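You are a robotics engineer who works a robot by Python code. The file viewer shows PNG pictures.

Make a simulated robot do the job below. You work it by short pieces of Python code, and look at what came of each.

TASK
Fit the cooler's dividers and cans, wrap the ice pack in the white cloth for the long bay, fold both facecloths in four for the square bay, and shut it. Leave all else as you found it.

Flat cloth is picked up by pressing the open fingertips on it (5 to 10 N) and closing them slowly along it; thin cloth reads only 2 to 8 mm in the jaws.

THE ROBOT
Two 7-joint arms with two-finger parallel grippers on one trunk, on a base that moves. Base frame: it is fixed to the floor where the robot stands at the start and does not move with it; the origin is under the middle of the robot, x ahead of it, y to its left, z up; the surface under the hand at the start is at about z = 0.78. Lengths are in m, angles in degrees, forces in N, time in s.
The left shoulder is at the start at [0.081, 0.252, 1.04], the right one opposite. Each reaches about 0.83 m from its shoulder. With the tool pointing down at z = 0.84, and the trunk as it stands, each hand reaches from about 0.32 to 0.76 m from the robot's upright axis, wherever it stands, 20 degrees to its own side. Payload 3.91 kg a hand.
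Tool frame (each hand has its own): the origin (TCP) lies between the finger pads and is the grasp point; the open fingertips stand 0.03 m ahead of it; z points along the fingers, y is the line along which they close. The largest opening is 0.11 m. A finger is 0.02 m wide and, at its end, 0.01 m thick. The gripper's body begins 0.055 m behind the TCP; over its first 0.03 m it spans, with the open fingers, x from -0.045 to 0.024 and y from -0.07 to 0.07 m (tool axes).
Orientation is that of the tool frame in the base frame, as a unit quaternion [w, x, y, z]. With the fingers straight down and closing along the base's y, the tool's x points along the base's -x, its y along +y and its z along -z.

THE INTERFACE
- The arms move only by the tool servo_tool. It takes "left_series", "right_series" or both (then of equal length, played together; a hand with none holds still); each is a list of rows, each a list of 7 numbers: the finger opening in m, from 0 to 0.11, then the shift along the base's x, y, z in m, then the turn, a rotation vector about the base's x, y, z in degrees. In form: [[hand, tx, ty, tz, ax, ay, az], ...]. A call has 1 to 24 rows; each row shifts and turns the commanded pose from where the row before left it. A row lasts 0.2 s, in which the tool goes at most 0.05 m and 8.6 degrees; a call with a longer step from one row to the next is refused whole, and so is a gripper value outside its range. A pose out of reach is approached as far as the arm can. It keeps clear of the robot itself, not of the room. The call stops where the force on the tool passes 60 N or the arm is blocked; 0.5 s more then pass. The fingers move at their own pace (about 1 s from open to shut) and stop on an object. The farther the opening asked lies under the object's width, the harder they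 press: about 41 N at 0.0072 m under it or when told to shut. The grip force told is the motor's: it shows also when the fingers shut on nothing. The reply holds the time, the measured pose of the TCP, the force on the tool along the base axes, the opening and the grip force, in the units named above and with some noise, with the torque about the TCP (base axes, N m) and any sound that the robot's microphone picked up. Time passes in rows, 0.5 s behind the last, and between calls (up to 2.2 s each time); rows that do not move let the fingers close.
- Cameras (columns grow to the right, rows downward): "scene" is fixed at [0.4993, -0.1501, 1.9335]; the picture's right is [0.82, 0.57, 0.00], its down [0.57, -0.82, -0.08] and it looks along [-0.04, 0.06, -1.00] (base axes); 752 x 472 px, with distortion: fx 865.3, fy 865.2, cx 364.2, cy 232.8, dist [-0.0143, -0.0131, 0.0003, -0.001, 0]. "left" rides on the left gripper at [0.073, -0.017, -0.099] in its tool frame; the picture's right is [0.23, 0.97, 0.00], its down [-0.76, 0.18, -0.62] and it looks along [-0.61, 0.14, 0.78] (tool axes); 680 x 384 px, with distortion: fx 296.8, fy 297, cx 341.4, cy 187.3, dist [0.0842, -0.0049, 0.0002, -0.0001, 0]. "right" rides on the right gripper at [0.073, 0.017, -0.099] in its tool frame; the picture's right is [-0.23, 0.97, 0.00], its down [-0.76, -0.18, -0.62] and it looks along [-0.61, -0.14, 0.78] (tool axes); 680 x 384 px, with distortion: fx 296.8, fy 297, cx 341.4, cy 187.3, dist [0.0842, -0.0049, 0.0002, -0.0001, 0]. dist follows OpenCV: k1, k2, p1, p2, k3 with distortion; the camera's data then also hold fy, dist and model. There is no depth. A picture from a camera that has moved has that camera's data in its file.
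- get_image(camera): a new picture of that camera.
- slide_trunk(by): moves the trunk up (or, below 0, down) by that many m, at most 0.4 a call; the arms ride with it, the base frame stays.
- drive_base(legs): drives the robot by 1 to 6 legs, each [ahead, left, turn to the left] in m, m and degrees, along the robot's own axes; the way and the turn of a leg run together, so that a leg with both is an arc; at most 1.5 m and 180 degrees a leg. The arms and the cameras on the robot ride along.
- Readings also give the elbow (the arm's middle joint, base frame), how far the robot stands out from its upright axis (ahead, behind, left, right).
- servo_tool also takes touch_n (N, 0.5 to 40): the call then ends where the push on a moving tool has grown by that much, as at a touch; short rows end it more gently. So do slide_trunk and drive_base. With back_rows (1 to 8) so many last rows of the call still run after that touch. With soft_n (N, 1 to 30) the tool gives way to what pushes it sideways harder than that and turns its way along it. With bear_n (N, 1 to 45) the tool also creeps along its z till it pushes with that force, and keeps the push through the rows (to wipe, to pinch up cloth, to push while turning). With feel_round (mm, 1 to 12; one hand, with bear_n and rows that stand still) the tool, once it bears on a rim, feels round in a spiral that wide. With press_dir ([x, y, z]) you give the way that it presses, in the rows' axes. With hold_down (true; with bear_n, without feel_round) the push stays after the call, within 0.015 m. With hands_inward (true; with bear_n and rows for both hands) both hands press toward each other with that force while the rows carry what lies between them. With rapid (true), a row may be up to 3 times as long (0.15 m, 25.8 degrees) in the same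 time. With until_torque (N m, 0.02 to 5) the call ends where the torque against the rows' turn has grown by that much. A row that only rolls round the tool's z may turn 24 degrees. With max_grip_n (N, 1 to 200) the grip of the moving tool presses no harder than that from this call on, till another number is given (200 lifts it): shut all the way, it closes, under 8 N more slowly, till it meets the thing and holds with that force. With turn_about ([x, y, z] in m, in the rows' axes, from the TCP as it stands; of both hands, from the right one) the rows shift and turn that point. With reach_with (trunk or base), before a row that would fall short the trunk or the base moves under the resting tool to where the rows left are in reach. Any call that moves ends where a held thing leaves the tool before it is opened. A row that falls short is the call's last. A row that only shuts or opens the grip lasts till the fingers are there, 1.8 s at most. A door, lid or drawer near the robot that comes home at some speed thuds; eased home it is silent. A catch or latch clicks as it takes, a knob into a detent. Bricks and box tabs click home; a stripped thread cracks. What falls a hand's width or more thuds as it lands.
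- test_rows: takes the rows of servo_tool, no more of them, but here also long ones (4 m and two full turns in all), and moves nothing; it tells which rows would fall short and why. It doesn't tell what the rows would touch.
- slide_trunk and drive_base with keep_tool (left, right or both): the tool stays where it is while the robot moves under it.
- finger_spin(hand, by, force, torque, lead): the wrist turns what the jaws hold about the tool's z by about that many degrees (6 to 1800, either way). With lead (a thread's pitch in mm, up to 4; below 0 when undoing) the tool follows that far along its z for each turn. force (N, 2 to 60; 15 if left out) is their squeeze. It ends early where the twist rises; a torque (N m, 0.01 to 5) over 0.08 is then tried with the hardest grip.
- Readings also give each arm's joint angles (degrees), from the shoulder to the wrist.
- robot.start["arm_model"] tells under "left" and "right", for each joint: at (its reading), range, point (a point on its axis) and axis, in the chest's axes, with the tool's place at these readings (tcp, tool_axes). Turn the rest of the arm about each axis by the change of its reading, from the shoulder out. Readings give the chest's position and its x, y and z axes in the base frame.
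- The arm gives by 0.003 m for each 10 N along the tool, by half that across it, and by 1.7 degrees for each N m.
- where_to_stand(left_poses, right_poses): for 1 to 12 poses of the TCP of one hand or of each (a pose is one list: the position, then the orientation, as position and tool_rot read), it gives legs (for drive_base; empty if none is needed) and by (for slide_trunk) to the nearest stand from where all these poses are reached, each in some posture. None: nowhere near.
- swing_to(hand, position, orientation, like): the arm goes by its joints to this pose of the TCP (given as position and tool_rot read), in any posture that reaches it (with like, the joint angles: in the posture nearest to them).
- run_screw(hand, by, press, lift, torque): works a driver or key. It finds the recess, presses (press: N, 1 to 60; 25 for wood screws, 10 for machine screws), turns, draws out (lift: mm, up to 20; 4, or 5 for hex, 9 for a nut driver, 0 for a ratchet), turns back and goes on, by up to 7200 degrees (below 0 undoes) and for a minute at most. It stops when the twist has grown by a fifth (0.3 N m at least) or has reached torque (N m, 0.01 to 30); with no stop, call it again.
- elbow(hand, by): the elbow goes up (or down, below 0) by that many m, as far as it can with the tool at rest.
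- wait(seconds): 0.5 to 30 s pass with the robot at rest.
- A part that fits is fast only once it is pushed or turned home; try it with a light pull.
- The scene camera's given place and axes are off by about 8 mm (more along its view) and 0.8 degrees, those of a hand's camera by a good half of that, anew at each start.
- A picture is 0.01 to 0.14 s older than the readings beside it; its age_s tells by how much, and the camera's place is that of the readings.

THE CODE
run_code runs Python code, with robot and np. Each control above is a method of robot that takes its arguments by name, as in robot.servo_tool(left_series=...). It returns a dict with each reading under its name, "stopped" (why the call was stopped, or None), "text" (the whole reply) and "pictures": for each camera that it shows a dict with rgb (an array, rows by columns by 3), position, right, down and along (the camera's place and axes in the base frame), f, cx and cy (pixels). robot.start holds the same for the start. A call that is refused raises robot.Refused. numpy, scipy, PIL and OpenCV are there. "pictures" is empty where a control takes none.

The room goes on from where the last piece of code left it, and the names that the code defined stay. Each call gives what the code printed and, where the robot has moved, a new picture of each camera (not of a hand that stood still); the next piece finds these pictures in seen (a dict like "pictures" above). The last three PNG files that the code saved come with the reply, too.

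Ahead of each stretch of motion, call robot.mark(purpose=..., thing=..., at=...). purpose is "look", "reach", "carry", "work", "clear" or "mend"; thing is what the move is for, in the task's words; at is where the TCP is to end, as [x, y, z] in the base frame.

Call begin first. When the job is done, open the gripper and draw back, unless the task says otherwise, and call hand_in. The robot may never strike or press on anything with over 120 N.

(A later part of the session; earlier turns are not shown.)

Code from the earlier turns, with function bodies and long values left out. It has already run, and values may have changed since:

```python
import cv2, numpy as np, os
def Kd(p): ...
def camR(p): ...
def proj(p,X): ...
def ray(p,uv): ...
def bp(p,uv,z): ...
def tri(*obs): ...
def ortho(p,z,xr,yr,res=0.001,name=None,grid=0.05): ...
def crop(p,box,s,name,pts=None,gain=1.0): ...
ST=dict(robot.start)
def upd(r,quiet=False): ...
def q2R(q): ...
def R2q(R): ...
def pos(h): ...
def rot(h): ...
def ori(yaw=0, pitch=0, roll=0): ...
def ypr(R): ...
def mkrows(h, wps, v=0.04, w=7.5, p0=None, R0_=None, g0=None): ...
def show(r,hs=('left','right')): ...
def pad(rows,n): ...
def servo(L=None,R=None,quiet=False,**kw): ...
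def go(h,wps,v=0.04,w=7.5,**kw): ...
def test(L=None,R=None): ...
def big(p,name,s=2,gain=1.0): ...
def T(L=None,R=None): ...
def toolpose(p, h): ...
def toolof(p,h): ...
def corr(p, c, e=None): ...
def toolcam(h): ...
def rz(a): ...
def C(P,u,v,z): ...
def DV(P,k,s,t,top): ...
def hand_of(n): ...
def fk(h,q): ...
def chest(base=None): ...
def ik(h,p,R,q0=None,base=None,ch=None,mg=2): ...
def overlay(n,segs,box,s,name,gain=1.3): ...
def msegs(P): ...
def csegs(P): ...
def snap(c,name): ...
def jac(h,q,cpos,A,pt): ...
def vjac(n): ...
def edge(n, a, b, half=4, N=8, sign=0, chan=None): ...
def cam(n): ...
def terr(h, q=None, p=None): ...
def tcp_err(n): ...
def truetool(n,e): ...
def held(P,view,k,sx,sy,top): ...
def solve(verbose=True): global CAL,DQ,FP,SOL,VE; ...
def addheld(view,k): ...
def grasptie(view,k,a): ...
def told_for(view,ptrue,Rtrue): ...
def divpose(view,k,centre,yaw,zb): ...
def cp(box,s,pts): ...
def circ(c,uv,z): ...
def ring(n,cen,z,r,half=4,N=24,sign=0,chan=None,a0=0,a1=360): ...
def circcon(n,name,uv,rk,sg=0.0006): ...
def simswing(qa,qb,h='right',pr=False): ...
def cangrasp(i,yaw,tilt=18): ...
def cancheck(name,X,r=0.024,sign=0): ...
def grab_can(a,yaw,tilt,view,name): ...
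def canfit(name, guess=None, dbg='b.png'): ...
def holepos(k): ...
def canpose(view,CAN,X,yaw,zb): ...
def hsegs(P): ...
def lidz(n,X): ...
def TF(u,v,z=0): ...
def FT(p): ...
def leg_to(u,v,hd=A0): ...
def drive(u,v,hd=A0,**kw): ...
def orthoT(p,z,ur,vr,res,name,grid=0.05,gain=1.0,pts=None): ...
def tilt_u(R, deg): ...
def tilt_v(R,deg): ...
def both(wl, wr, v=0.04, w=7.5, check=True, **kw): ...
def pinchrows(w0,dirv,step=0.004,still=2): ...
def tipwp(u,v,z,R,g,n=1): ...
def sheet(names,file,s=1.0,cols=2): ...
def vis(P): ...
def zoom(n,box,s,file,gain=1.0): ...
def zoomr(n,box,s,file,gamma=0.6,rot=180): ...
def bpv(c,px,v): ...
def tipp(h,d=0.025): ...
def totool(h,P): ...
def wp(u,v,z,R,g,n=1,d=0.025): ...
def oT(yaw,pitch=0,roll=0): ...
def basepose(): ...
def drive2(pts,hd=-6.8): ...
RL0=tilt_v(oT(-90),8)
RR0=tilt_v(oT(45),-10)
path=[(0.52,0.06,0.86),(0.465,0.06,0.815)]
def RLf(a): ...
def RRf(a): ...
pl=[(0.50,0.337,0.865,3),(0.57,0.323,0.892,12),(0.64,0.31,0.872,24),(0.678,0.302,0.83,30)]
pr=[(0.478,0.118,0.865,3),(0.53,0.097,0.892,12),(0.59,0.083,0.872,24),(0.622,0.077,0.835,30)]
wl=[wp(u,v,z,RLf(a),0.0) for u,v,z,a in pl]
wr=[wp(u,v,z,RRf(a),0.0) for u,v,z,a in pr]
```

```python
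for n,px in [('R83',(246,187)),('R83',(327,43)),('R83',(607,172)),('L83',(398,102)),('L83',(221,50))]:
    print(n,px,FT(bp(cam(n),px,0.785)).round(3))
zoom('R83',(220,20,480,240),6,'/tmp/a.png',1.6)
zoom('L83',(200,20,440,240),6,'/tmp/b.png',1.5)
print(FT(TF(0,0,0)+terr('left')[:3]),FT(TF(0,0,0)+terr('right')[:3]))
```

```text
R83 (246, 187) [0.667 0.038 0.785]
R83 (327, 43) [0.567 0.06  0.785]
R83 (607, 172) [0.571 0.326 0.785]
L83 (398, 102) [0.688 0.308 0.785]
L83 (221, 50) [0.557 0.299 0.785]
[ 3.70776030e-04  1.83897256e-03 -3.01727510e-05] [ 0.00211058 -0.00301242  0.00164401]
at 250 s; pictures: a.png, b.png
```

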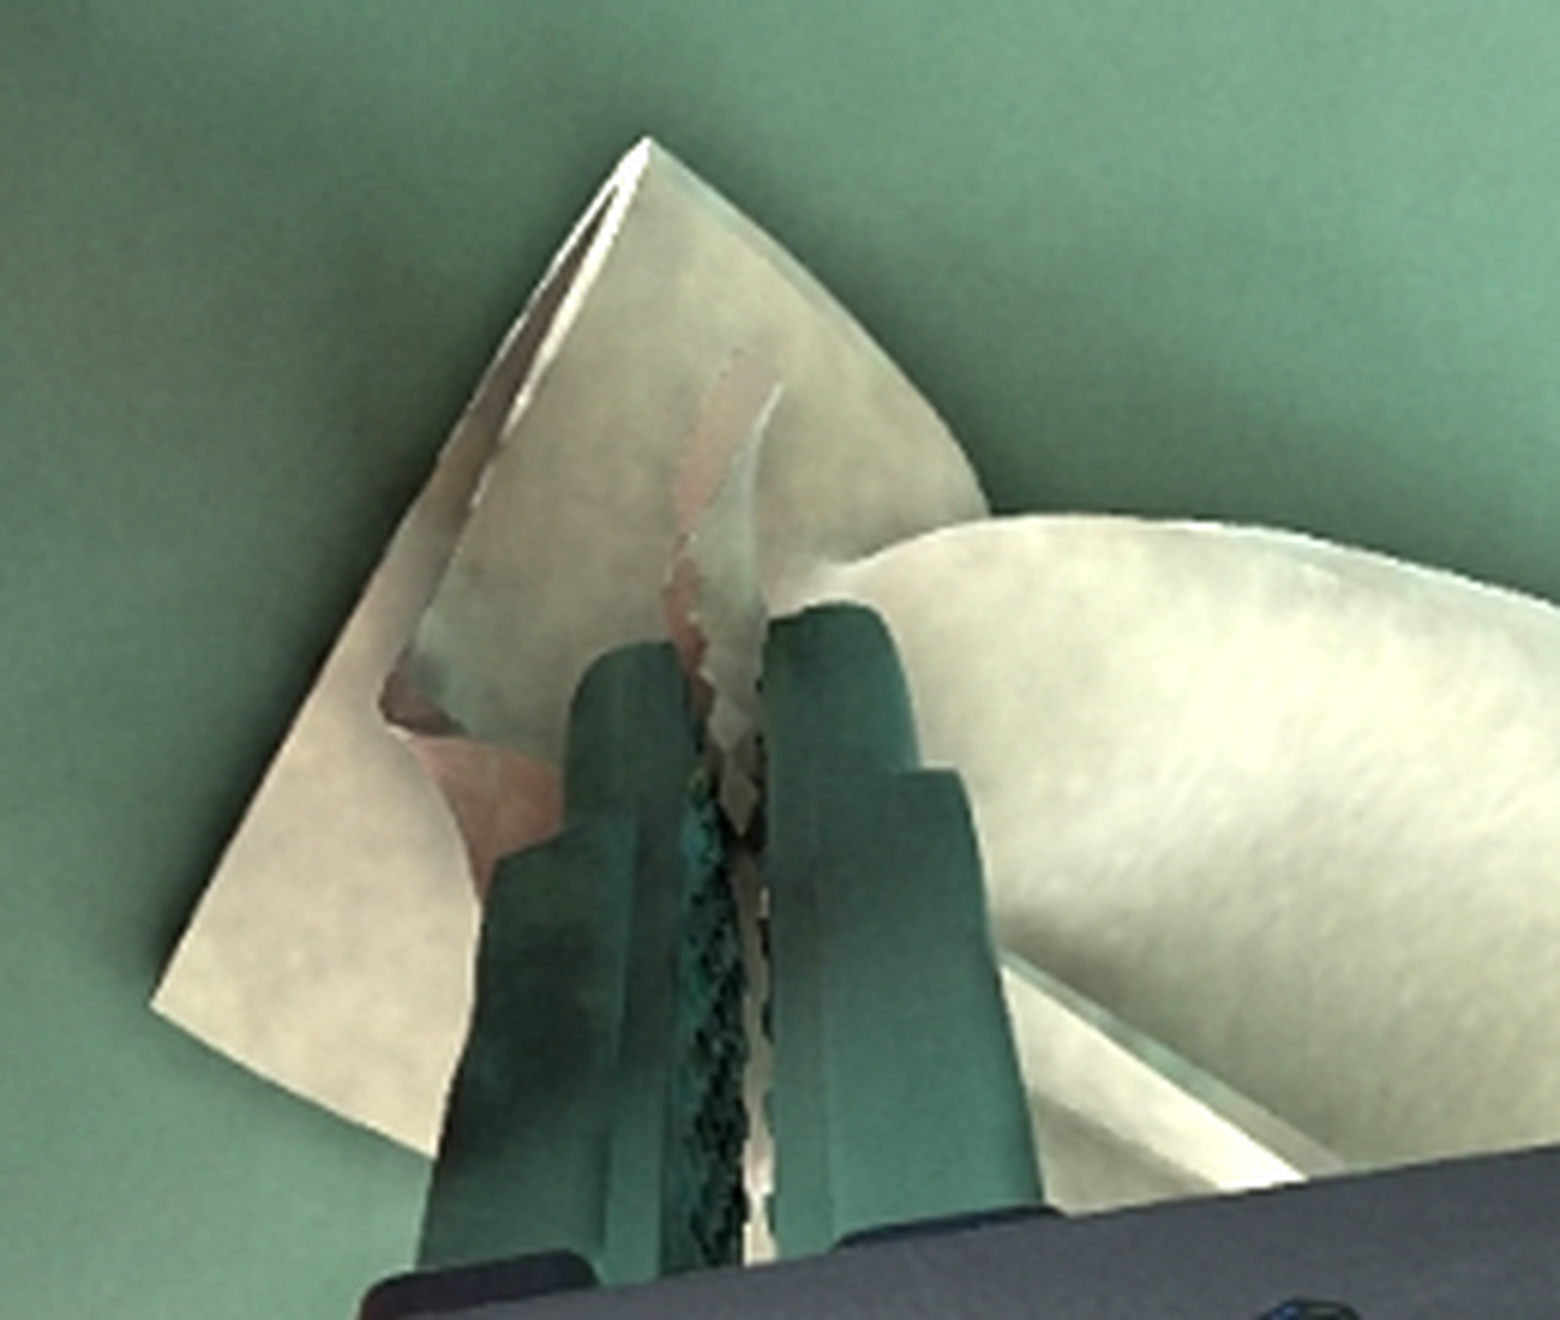

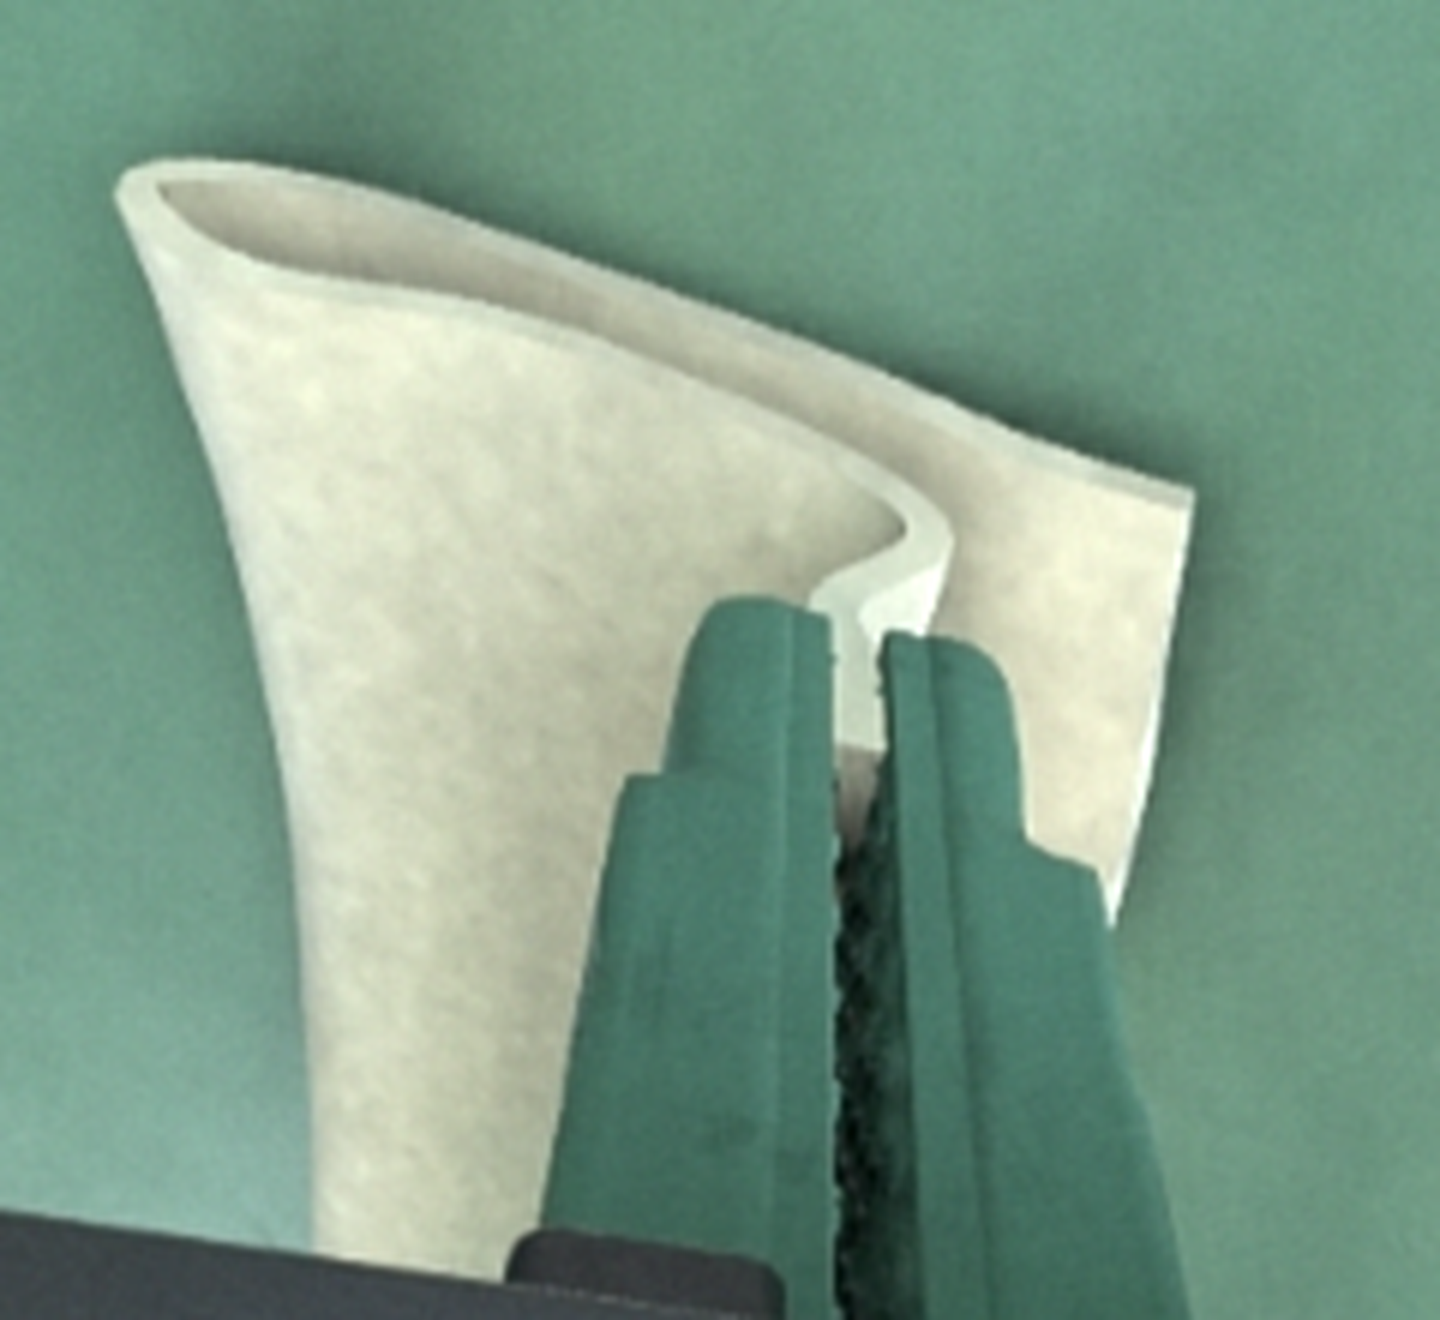

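```python
pl=[(0.60,0.312,0.88,15),(0.52,0.326,0.875,0),(0.555,0.32,0.872,8),(0.61,0.31,0.862,20),(0.655,0.302,0.825,30)]
pr=[(0.56,0.095,0.88,15),(0.48,0.11,0.866,0),(0.515,0.102,0.862,8),(0.56,0.094,0.852,20),(0.598,0.086,0.828,30)]
print([round(float(np.linalg.norm(np.array(a[:3])-np.array(b[:3]))),3) for a,b in zip(pl,pr)])
wl=[wp(u,v,z,RLf(a),0.0) for u,v,z,a in pl]; wr=[wp(u,v,z,RRf(a),0.0) for u,v,z,a in pr]
robot.mark(purpose='mend',thing='facecloth',at=[float(x) for x in wr[-1][0]])
both(wl,wr,v=0.025,w=6)
snap('left','L84'); snap('right','R84'); snap('scene','S84')
print(FT(tipp('left')),FT(tipp('right')))
orthoT(cam('S84'),0.79,(0.45,0.78),(0.0,0.40),0.0003,'/tmp/a.png',grid=0.05)
```

```text
[0.221, 0.22, 0.222, 0.222, 0.223]
t 253.6 stopped: None
  left [0.6997 0.2254 0.8456] ypr [-100.8    9.1  -29.3] F [-1.6, -4.0, -0.3] T [0.02, -0.13, -0.02] w 0.0027 gf 41.2 
    q [119.1, 19.8, -87.6, 62.3, 111.4, -106.3, -50.5] elb [0.5729, 0.4471, 1.0169]
  right [0.6164 0.0104 0.8493] ypr [ 34.  -20.5  23.1] F [1.3, 4.0, 0.7] T [-0.04, -0.14, 0.04] w 0.0045 gf 40.8 
    q [120.4, 21.9, -90.1, 78.6, 115.7, -100.0, 22.3] elb [0.4879, -0.2329, 1.0239]
   left joints allow a turn about the tool's z of [120.0, -240.0]
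   right joints allow a turn about the tool's z of [170.0, -200.0]
   stops so far 2
[0.65564824 0.30406201 0.82407208] [0.5983421  0.08545717 0.82775045]
at 254 s; pictures: scene, right, left, a.png
```

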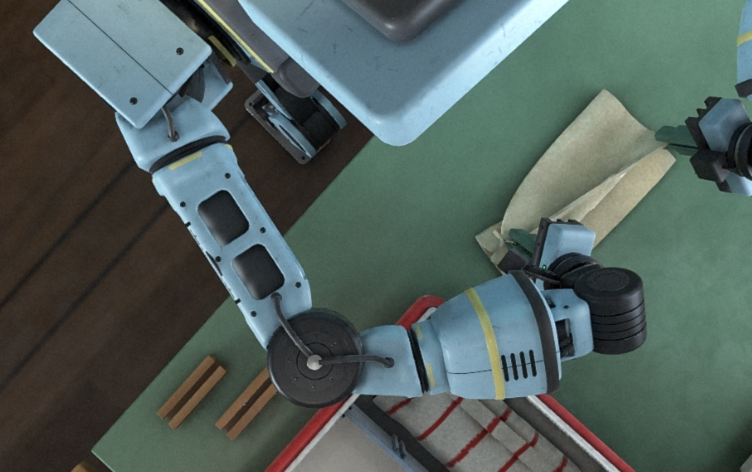

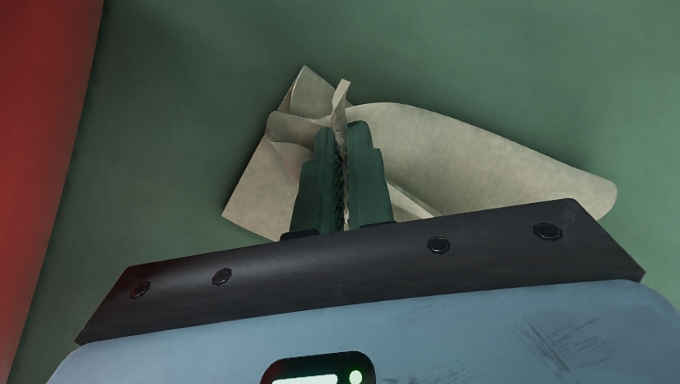

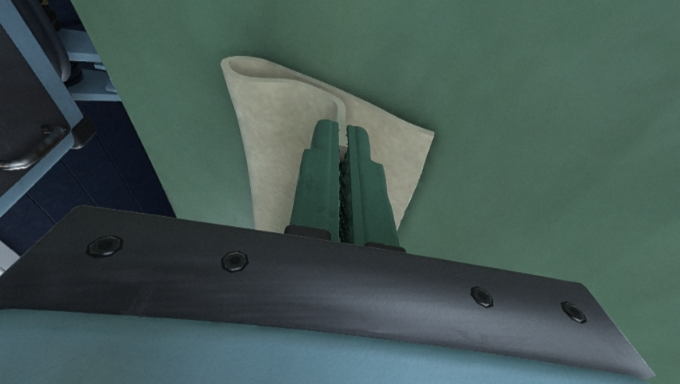

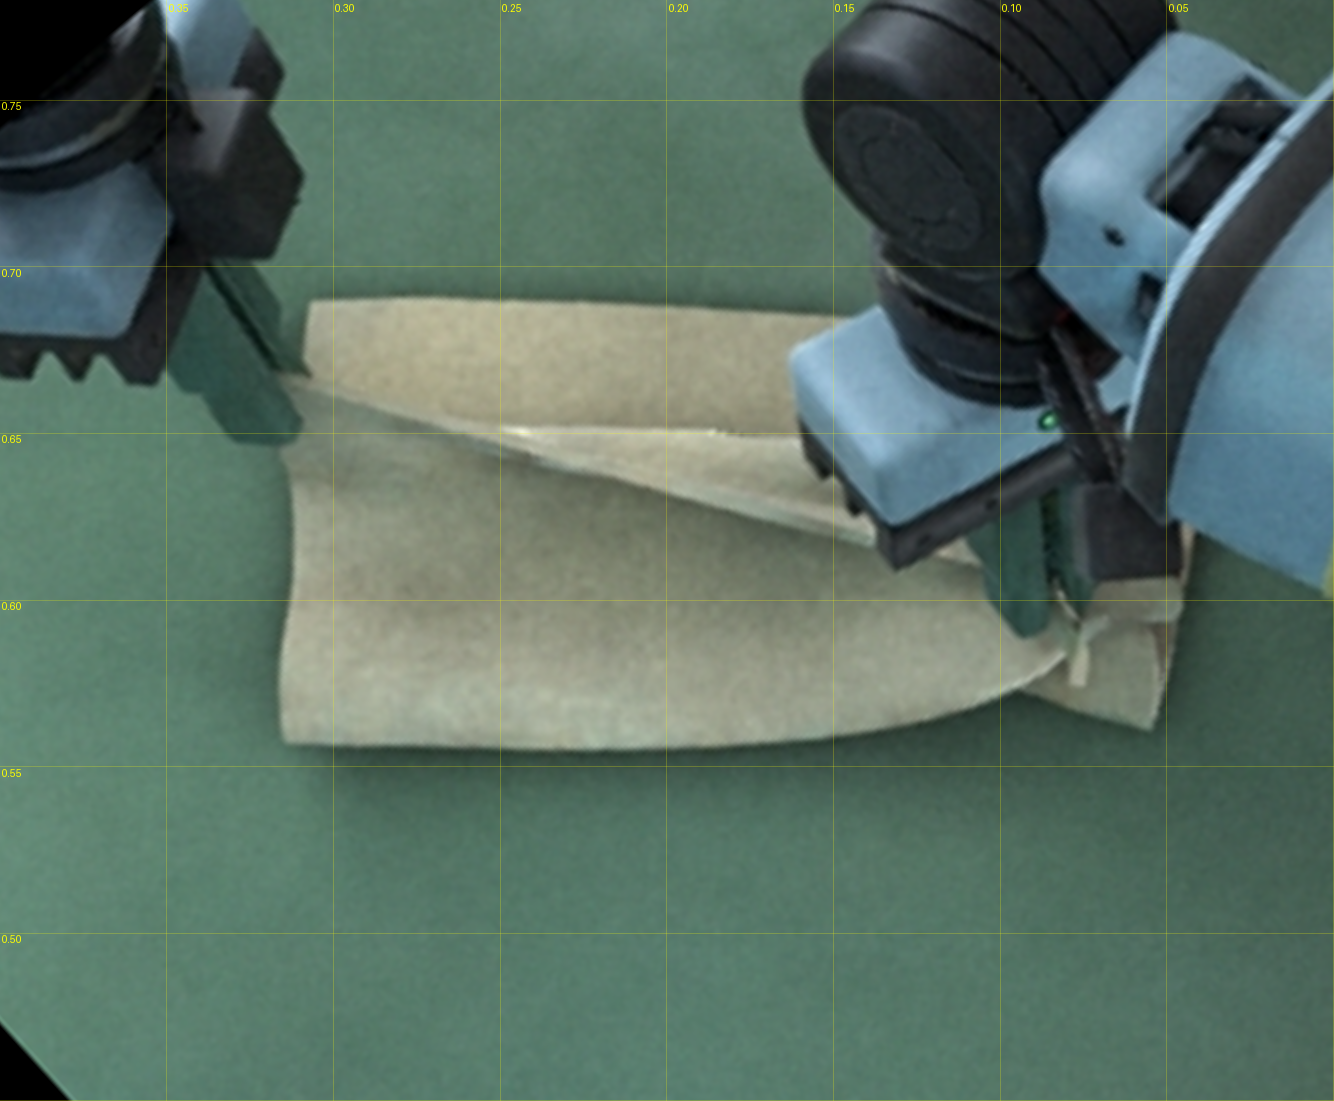

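```python
wl=[wp(0.664,0.299,0.802,RLf(32),0.0,2),wp(0.664,0.299,0.802,RLf(32),0.0,4),wp(0.664,0.299,0.802,RLf(32),0.0)]
wr=[wp(0.612,0.084,0.825,RRf(30),0.0,2),wp(0.612,0.084,0.827,RRf(30),0.07,4),wp(0.60,0.10,0.93,tilt_u(oT(20),8),0.07)]
robot.mark(purpose='clear',thing='facecloth',at=[float(x) for x in wr[-1][0]])
both(wl,wr,v=0.025,w=6)
snap('left','L85'); snap('right','R85'); snap('scene','S85')
zoom('R85',(150,0,600,240),3.5,'/tmp/b.png',1.3)
orthoT(cam('S85'),0.79,(0.45,0.78),(0.0,0.40),0.0003,'/tmp/a.png',grid=0.05)
```

```text
t 257.0 stopped: None
  left [0.7079 0.2197 0.8234] ypr [-100.1    9.   -31.4] F [-0.1, -0.3, 0.6] T [0.05, -0.07, -0.04] w 0.0027 gf 40.8 
    q [118.0, 16.2, -90.4, 54.8, 112.2, -106.1, -54.3] elb [0.5741, 0.426, 1.01]
  right [0.6117 0.0273 0.9543] ypr [12.8 -7.6  2.5] F [-0.2, 0.3, 0.2] T [-0.06, -0.03, 0.0] w 0.0702 gf 0.0 
    q [136.7, 22.9, -90.2, 93.4, 110.0, -96.9, 52.2] elb [0.4779, -0.237, 1.114]
   left joints allow a turn about the tool's z of [120.0, -240.0]
   right joints allow a turn about the tool's z of [140.0, -220.0]
   stops so far 2
at 257 s; pictures: scene, right, left, b.png, a.png
```

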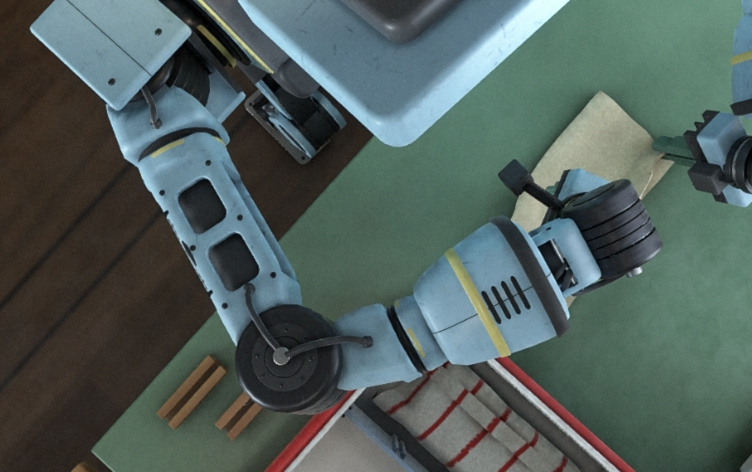

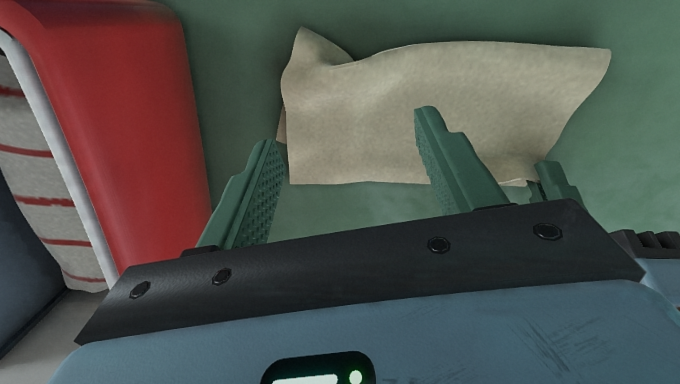

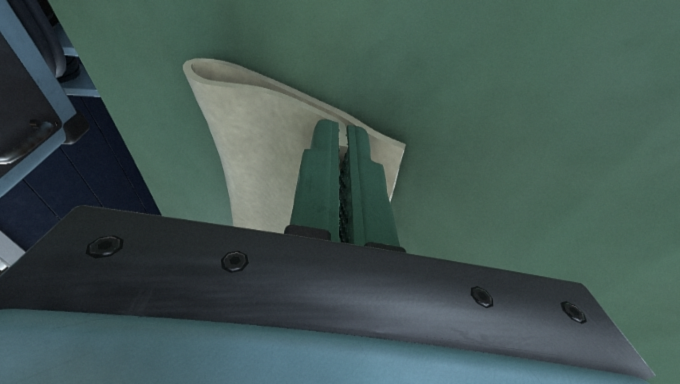

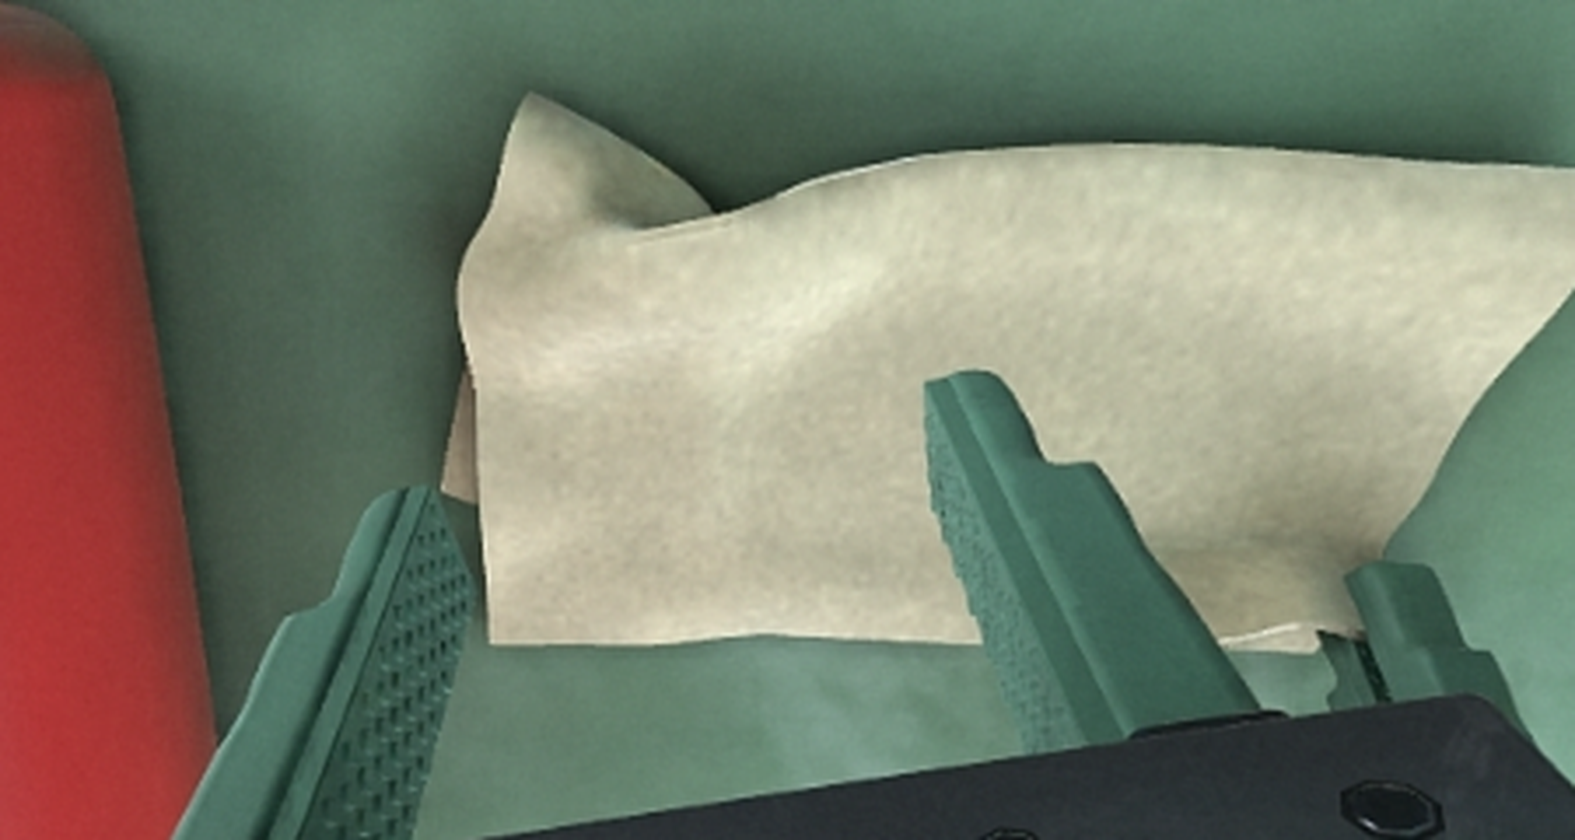

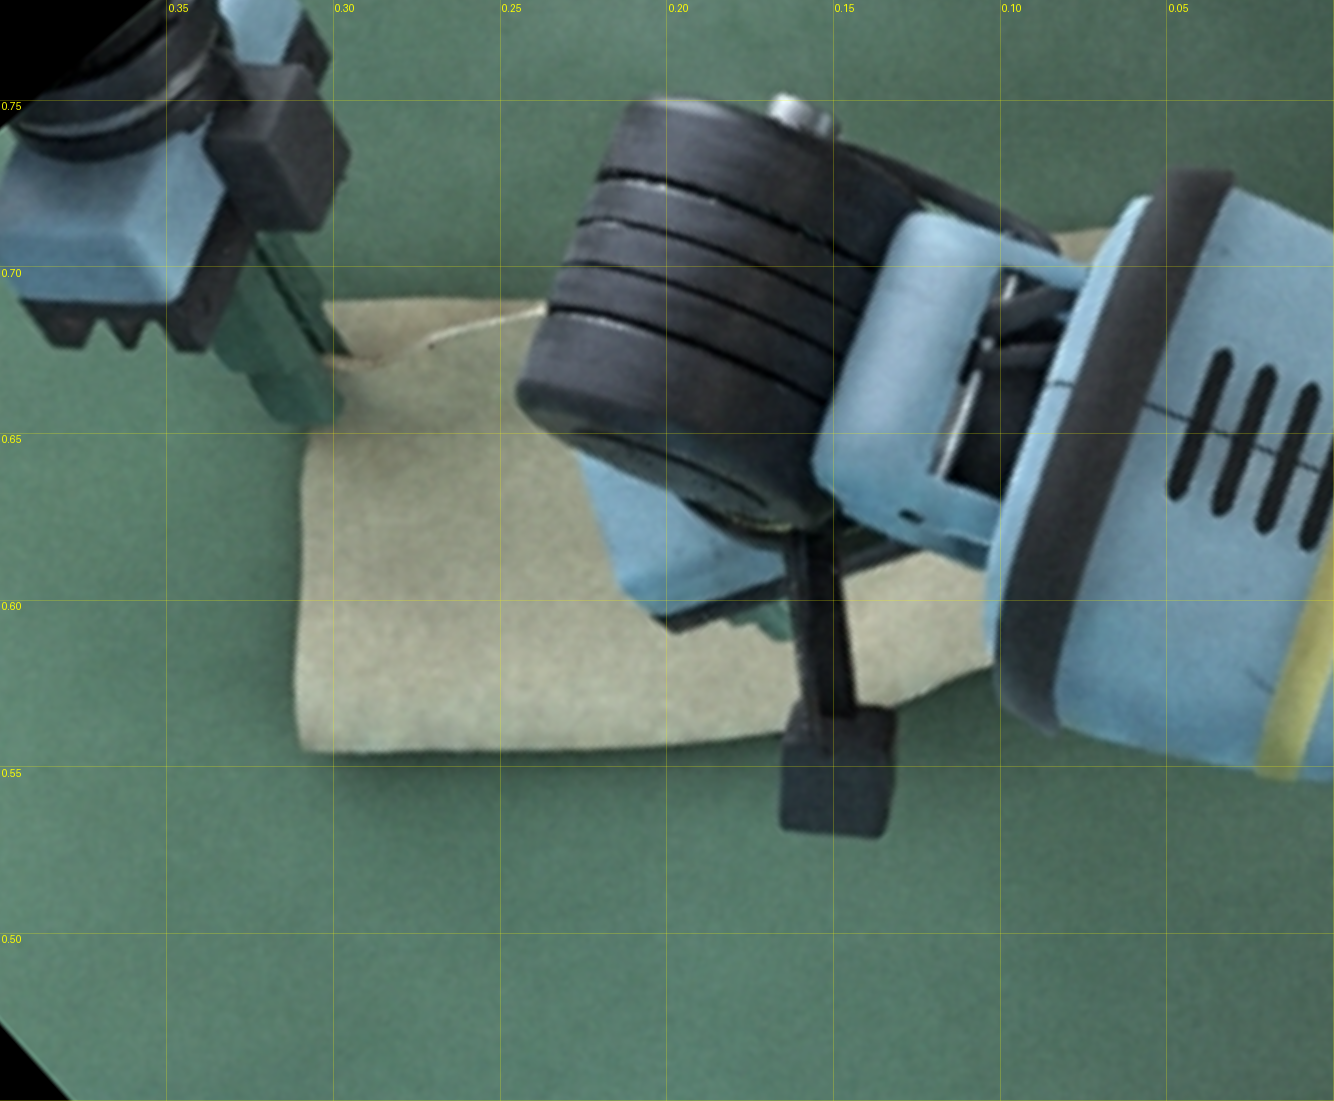

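```python
orthoT(cam('R85'),0.79,(0.50,0.76),(0.0,0.36),0.0003,'/tmp/a.png',grid=0.02,gain=1.2)
```

```text
at 257 s; pictures: a.png
```

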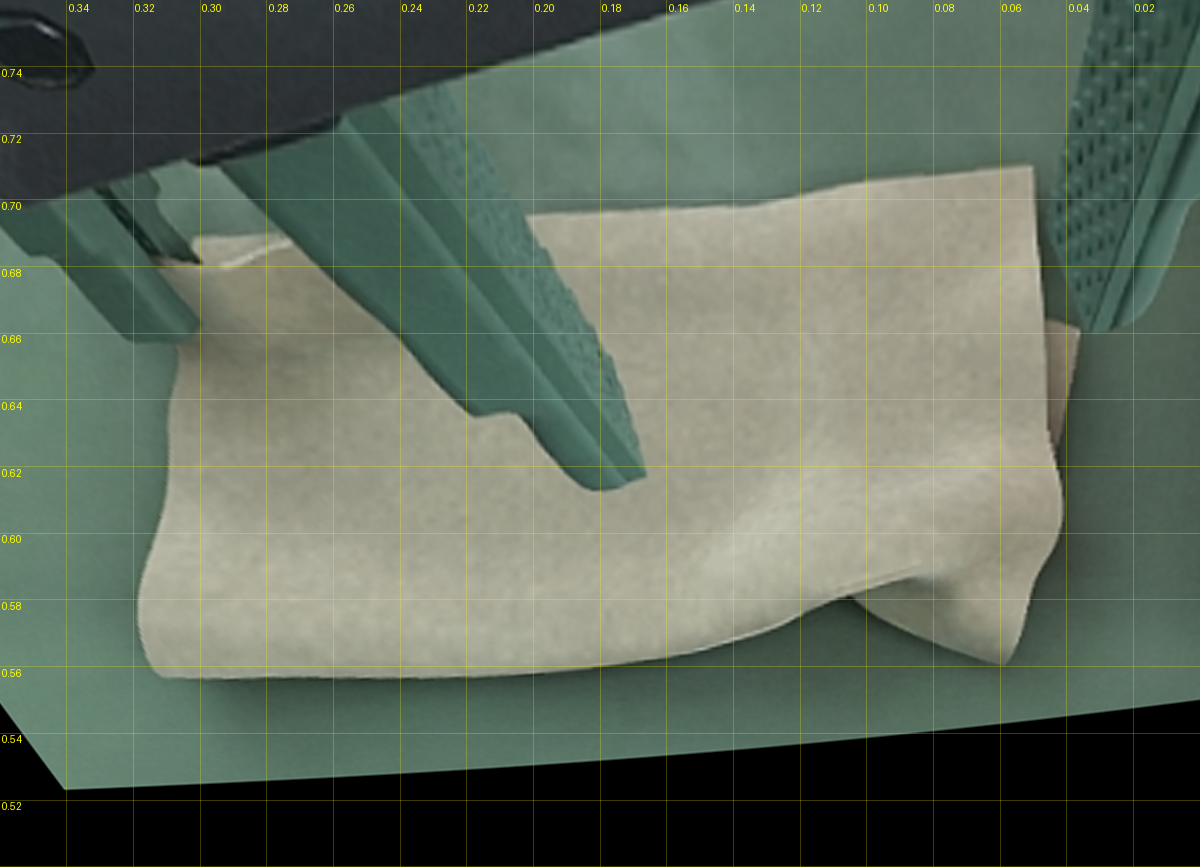

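```python
Rr=oT(88)
rows=mkrows('right',[(TF(0.598,0.09,0.885),Rr,0.05)],v=0.03,w=8)
t=T(None,rows); print(t)
if 'every' in t:
    robot.mark(purpose='mend',thing='facecloth',at=[float(x) for x in TF(0.598,0.09,0.82)])
    servo(None,rows)
    snap('right','R86')
    zoom('R86',(140,0,560,240),4,'/tmp/a.png',1.5)
```

```text
every row is in reach
t 259.2 stopped: None
  right [0.6037 0.0185 0.8841] ypr [81.6 -0.1 -0.1] F [0.1, 0.2, 0.3] T [-0.05, 0.0, 0.0] w 0.0504 gf 0.0 
    q [128.7, 27.3, -90.7, 104.8, 94.8, -90.6, -11.1] elb [0.473, -0.2609, 1.069]
   right joints allow a turn about the tool's z of [180.0, -160.0]
   stops so far 2
at 259 s; pictures: scene, right, a.png
```

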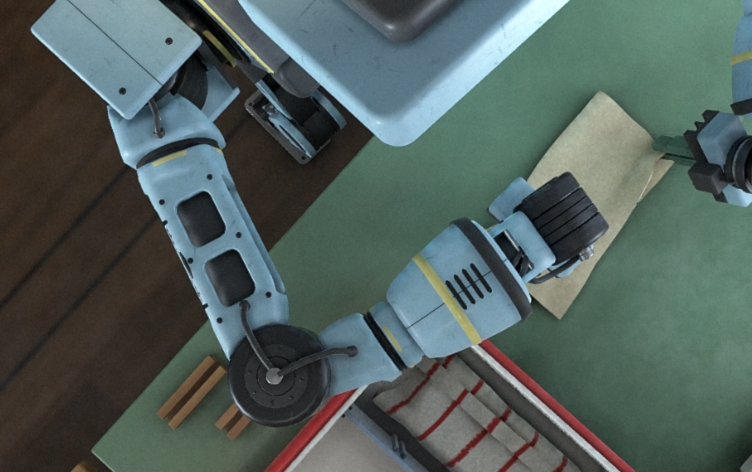

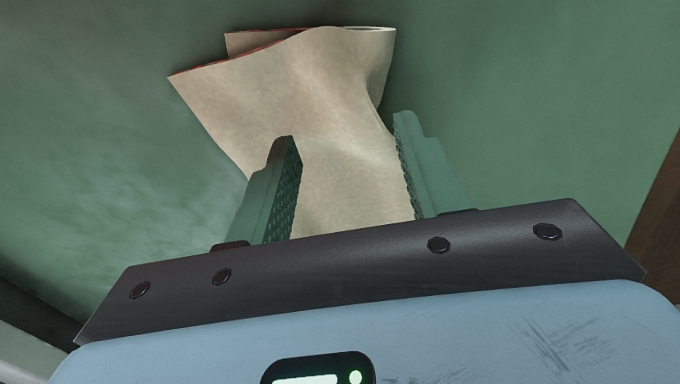

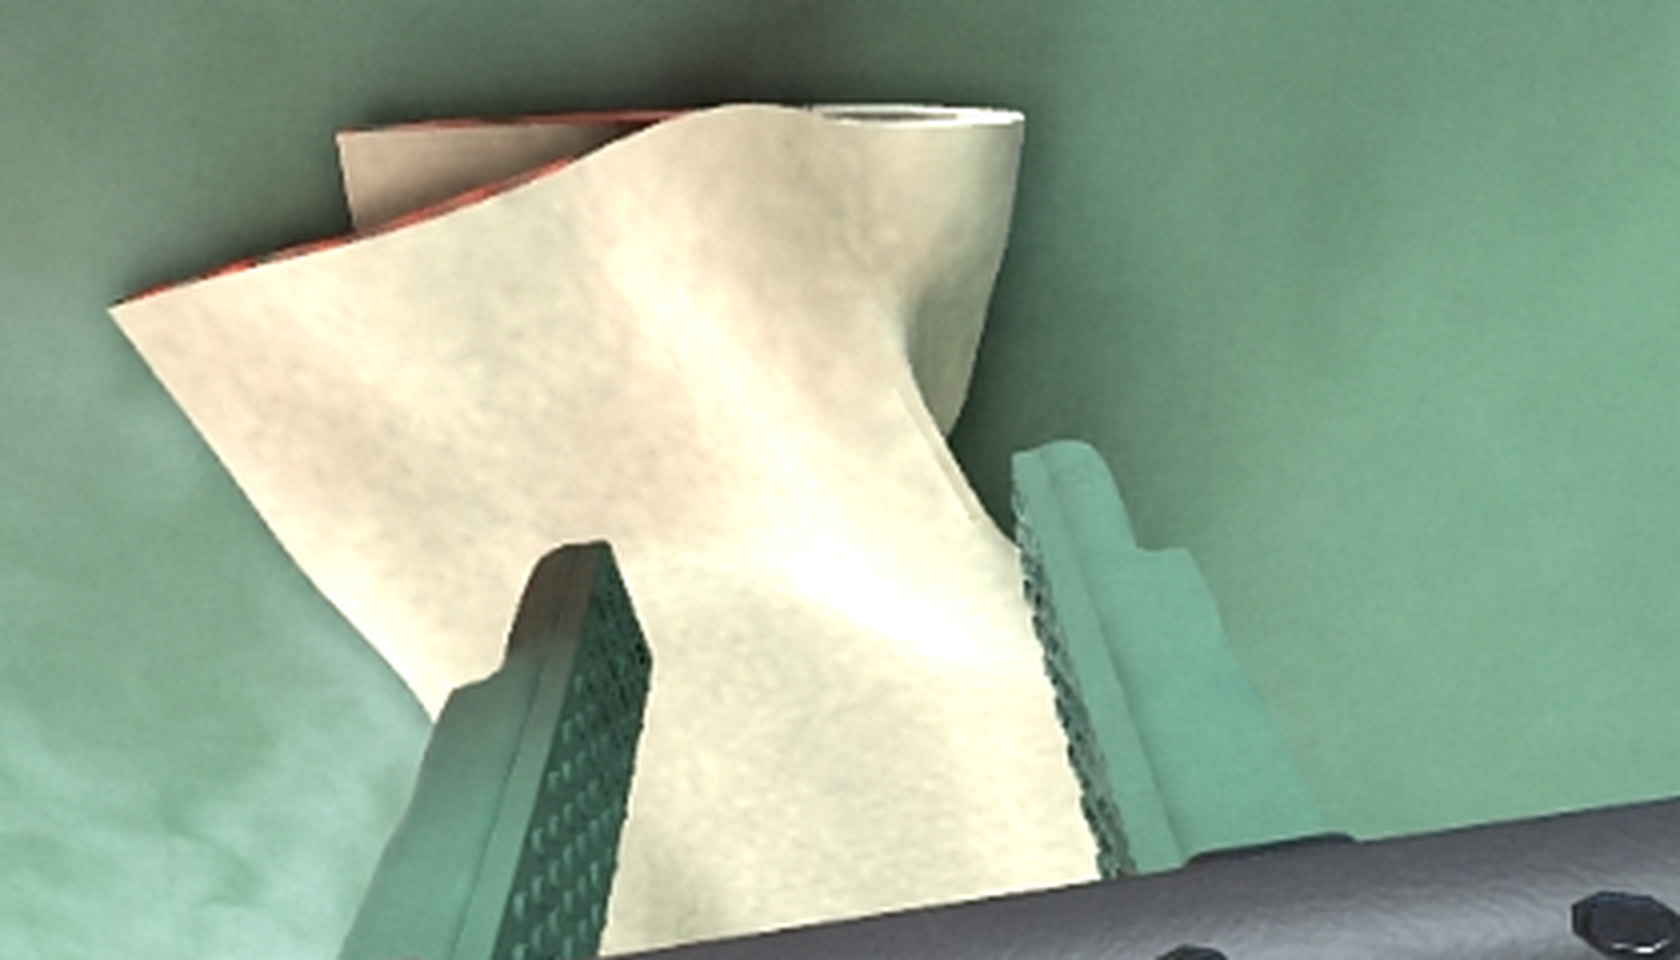

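```python
Rr=oT(88)
rows=mkrows('right',[(TF(0.602,0.088,0.824),Rr,0.05,3)],v=0.025,w=8)+[[w,0,0,0,0,0,0] for w in (0.035,0.02,0.0,0.0)]
servo(None,rows,max_grip_n=20)
snap('right','R87')
rows=mkrows('right',[(TF(0.585,0.09,0.834),Rr,0.0,2),(TF(0.56,0.093,0.828),Rr,0.0,2)],v=0.012,w=8)
servo(None,rows)
snap('right','R88'); snap('scene','S88')
sheet(['R87','R88'],'/tmp/a.png',1.4)
orthoT(cam('S88'),0.79,(0.45,0.78),(0.0,0.40),0.0003,'/tmp/b.png',grid=0.05)
```

```text
t 271.7 stopped: None
  right [0.6081 0.0156 0.8249] ypr [81.2 -0.1 -0.1] F [0.2, 0.2, 0.5] T [-0.03, 0.02, 0.01] w 0.0045 gf 21.8 
    q [122.8, 27.3, -93.6, 104.0, 88.3, -86.4, -11.3] elb [0.4739, -0.2611, 1.0349]
   left_mean force [0.02, -0.31, 0.6]
   right_mean force [0.08, 0.16, 0.37]
   right joints allow a turn about the tool's z of [180.0, -160.0]
   stops so far 2
t 273.1 stopped: None
  right [0.5671 0.0266 0.8273] ypr [81.2 -0.1 -0.1] F [0.3, 0.2, 0.1] T [-0.04, 0.01, 0.01] w 0.0045 gf 21.5 
    q [123.6, 28.2, -94.2, 112.7, 88.4, -86.3, -3.5] elb [0.472, -0.2659, 1.039]
   right joints allow a turn about the tool's z of [170.0, -160.0]
   stops so far 2
at 273 s; pictures: scene, right, a.png, b.png
```

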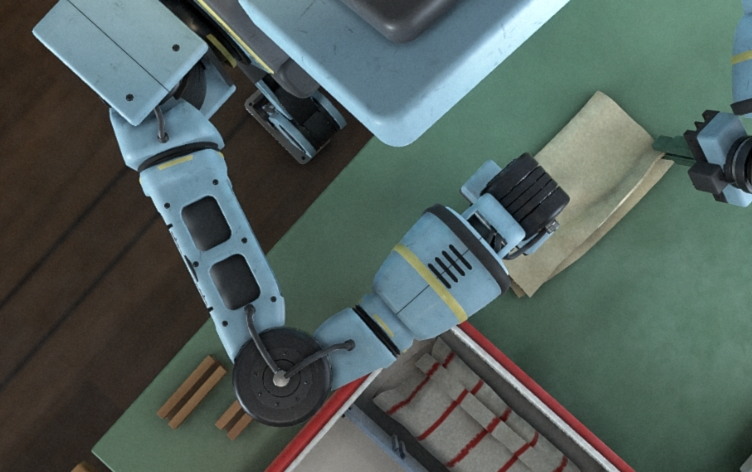

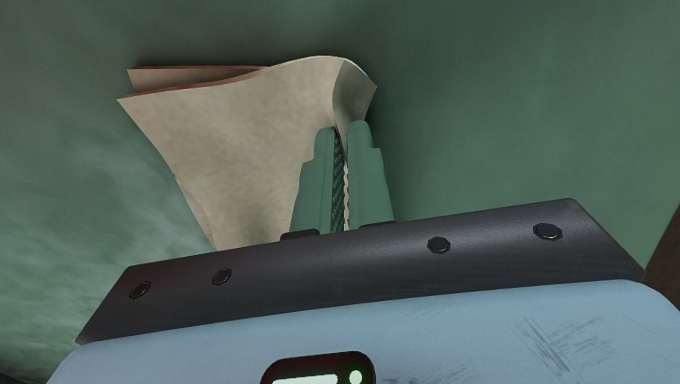

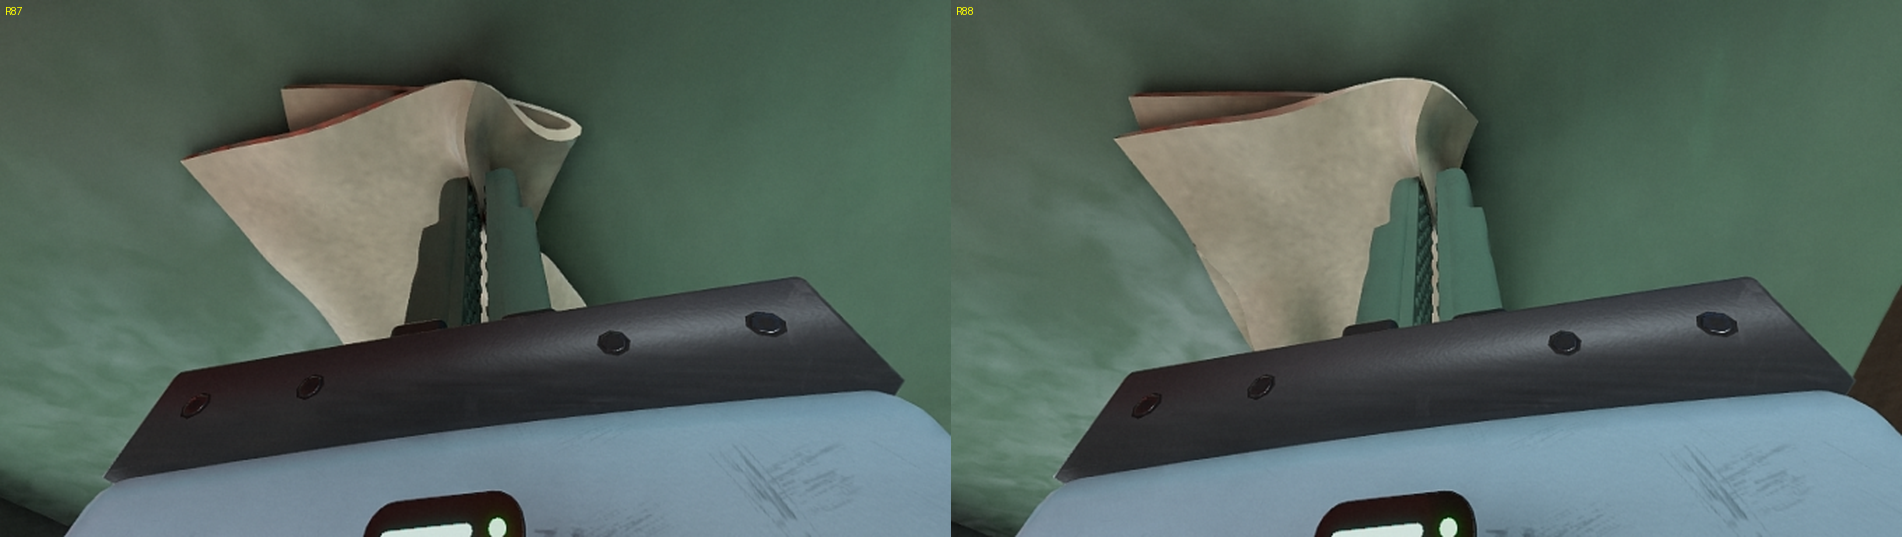

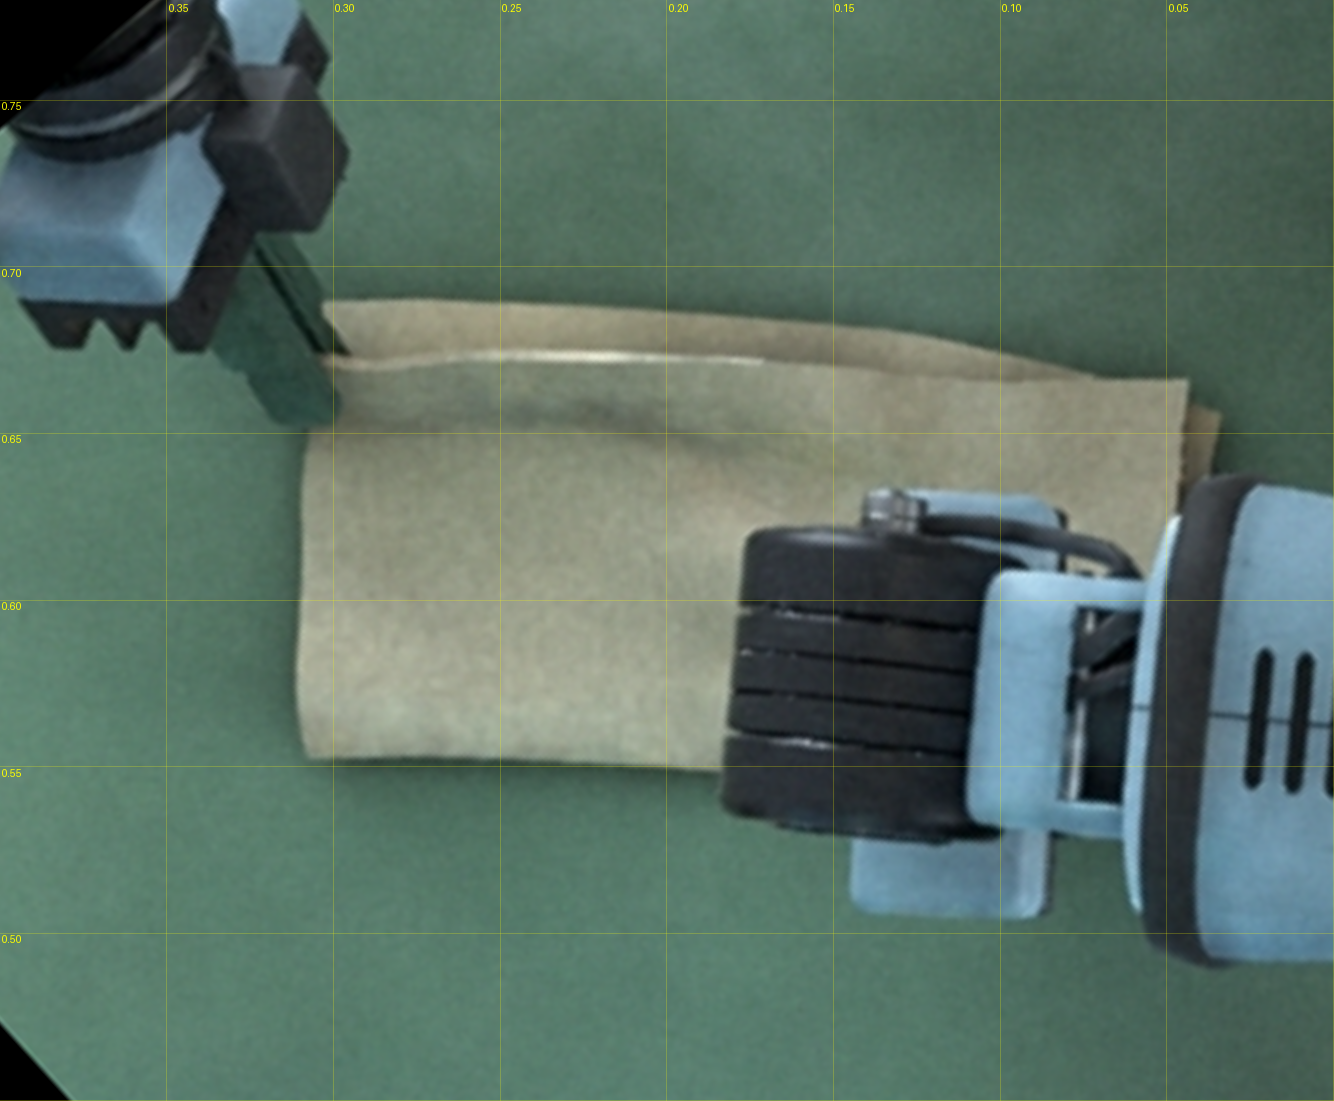

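```python
Rr=oT(88)
wl=[wp(0.664,0.299,0.802,RLf(32),0.0),wp(0.666,0.299,0.803,RLf(32),0.018,2),wp(0.70,0.31,0.845,RLf(30),0.018),wp(0.70,0.40,0.93,tilt_u(oT(-70),8),0.05),wp(0.70,0.45,0.95,oT(-45),0.07)]
wr=[(TF(0.552,0.094,0.827),Rr,0.0),(TF(0.548,0.094,0.83),Rr,0.022,2),(TF(0.548,0.097,0.875),Rr,0.03),(TF(0.575,0.135,0.915),oT(45),0.05),(TF(0.603,0.172,0.915),oT(-4),0.065)]
robot.mark(purpose='reach',thing='facecloth',at=[float(x) for x in TF(0.603,0.172,0.82)])
both(wl,wr,v=0.03,w=8,max_grip_n=200)
snap('left','L89'); snap('right','R89'); snap('scene','S89')
orthoT(cam('R89'),0.79,(0.50,0.76),(0.0,0.36),0.0003,'/tmp/a.png',grid=0.02,gain=1.2)
orthoT(cam('S89'),0.79,(0.50,0.76),(0.0,0.36),0.0003,'/tmp/b.png',grid=0.02)
```

```text
t 277.7 stopped: None
  left [0.749  0.3637 0.9745] ypr [-51.4   0.   -0.1] F [0.5, -0.3, 0.2] T [0.04, 0.05, 0.0] w 0.0699 gf 0.1 
    q [138.6, 41.8, -92.2, 82.1, 100.3, -99.2, -3.7] elb [0.5241, 0.5679, 1.109]
  right [0.6195 0.1004 0.9151] ypr [-11.2  -0.1   0.2] F [-0.1, 0.2, 0.1] T [-0.05, -0.03, 0.01] w 0.0645 gf 0.1 
    q [134.4, 13.2, -92.4, 92.9, 100.7, -89.4, 83.8] elb [0.499, -0.1851, 1.1019]
   left joints allow a turn about the tool's z of [160.0, -180.0]
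   right joints allow a turn about the tool's z of [90.0, -250.0]
   stops so far 2
at 278 s; pictures: scene, right, left, a.png, b.png
```

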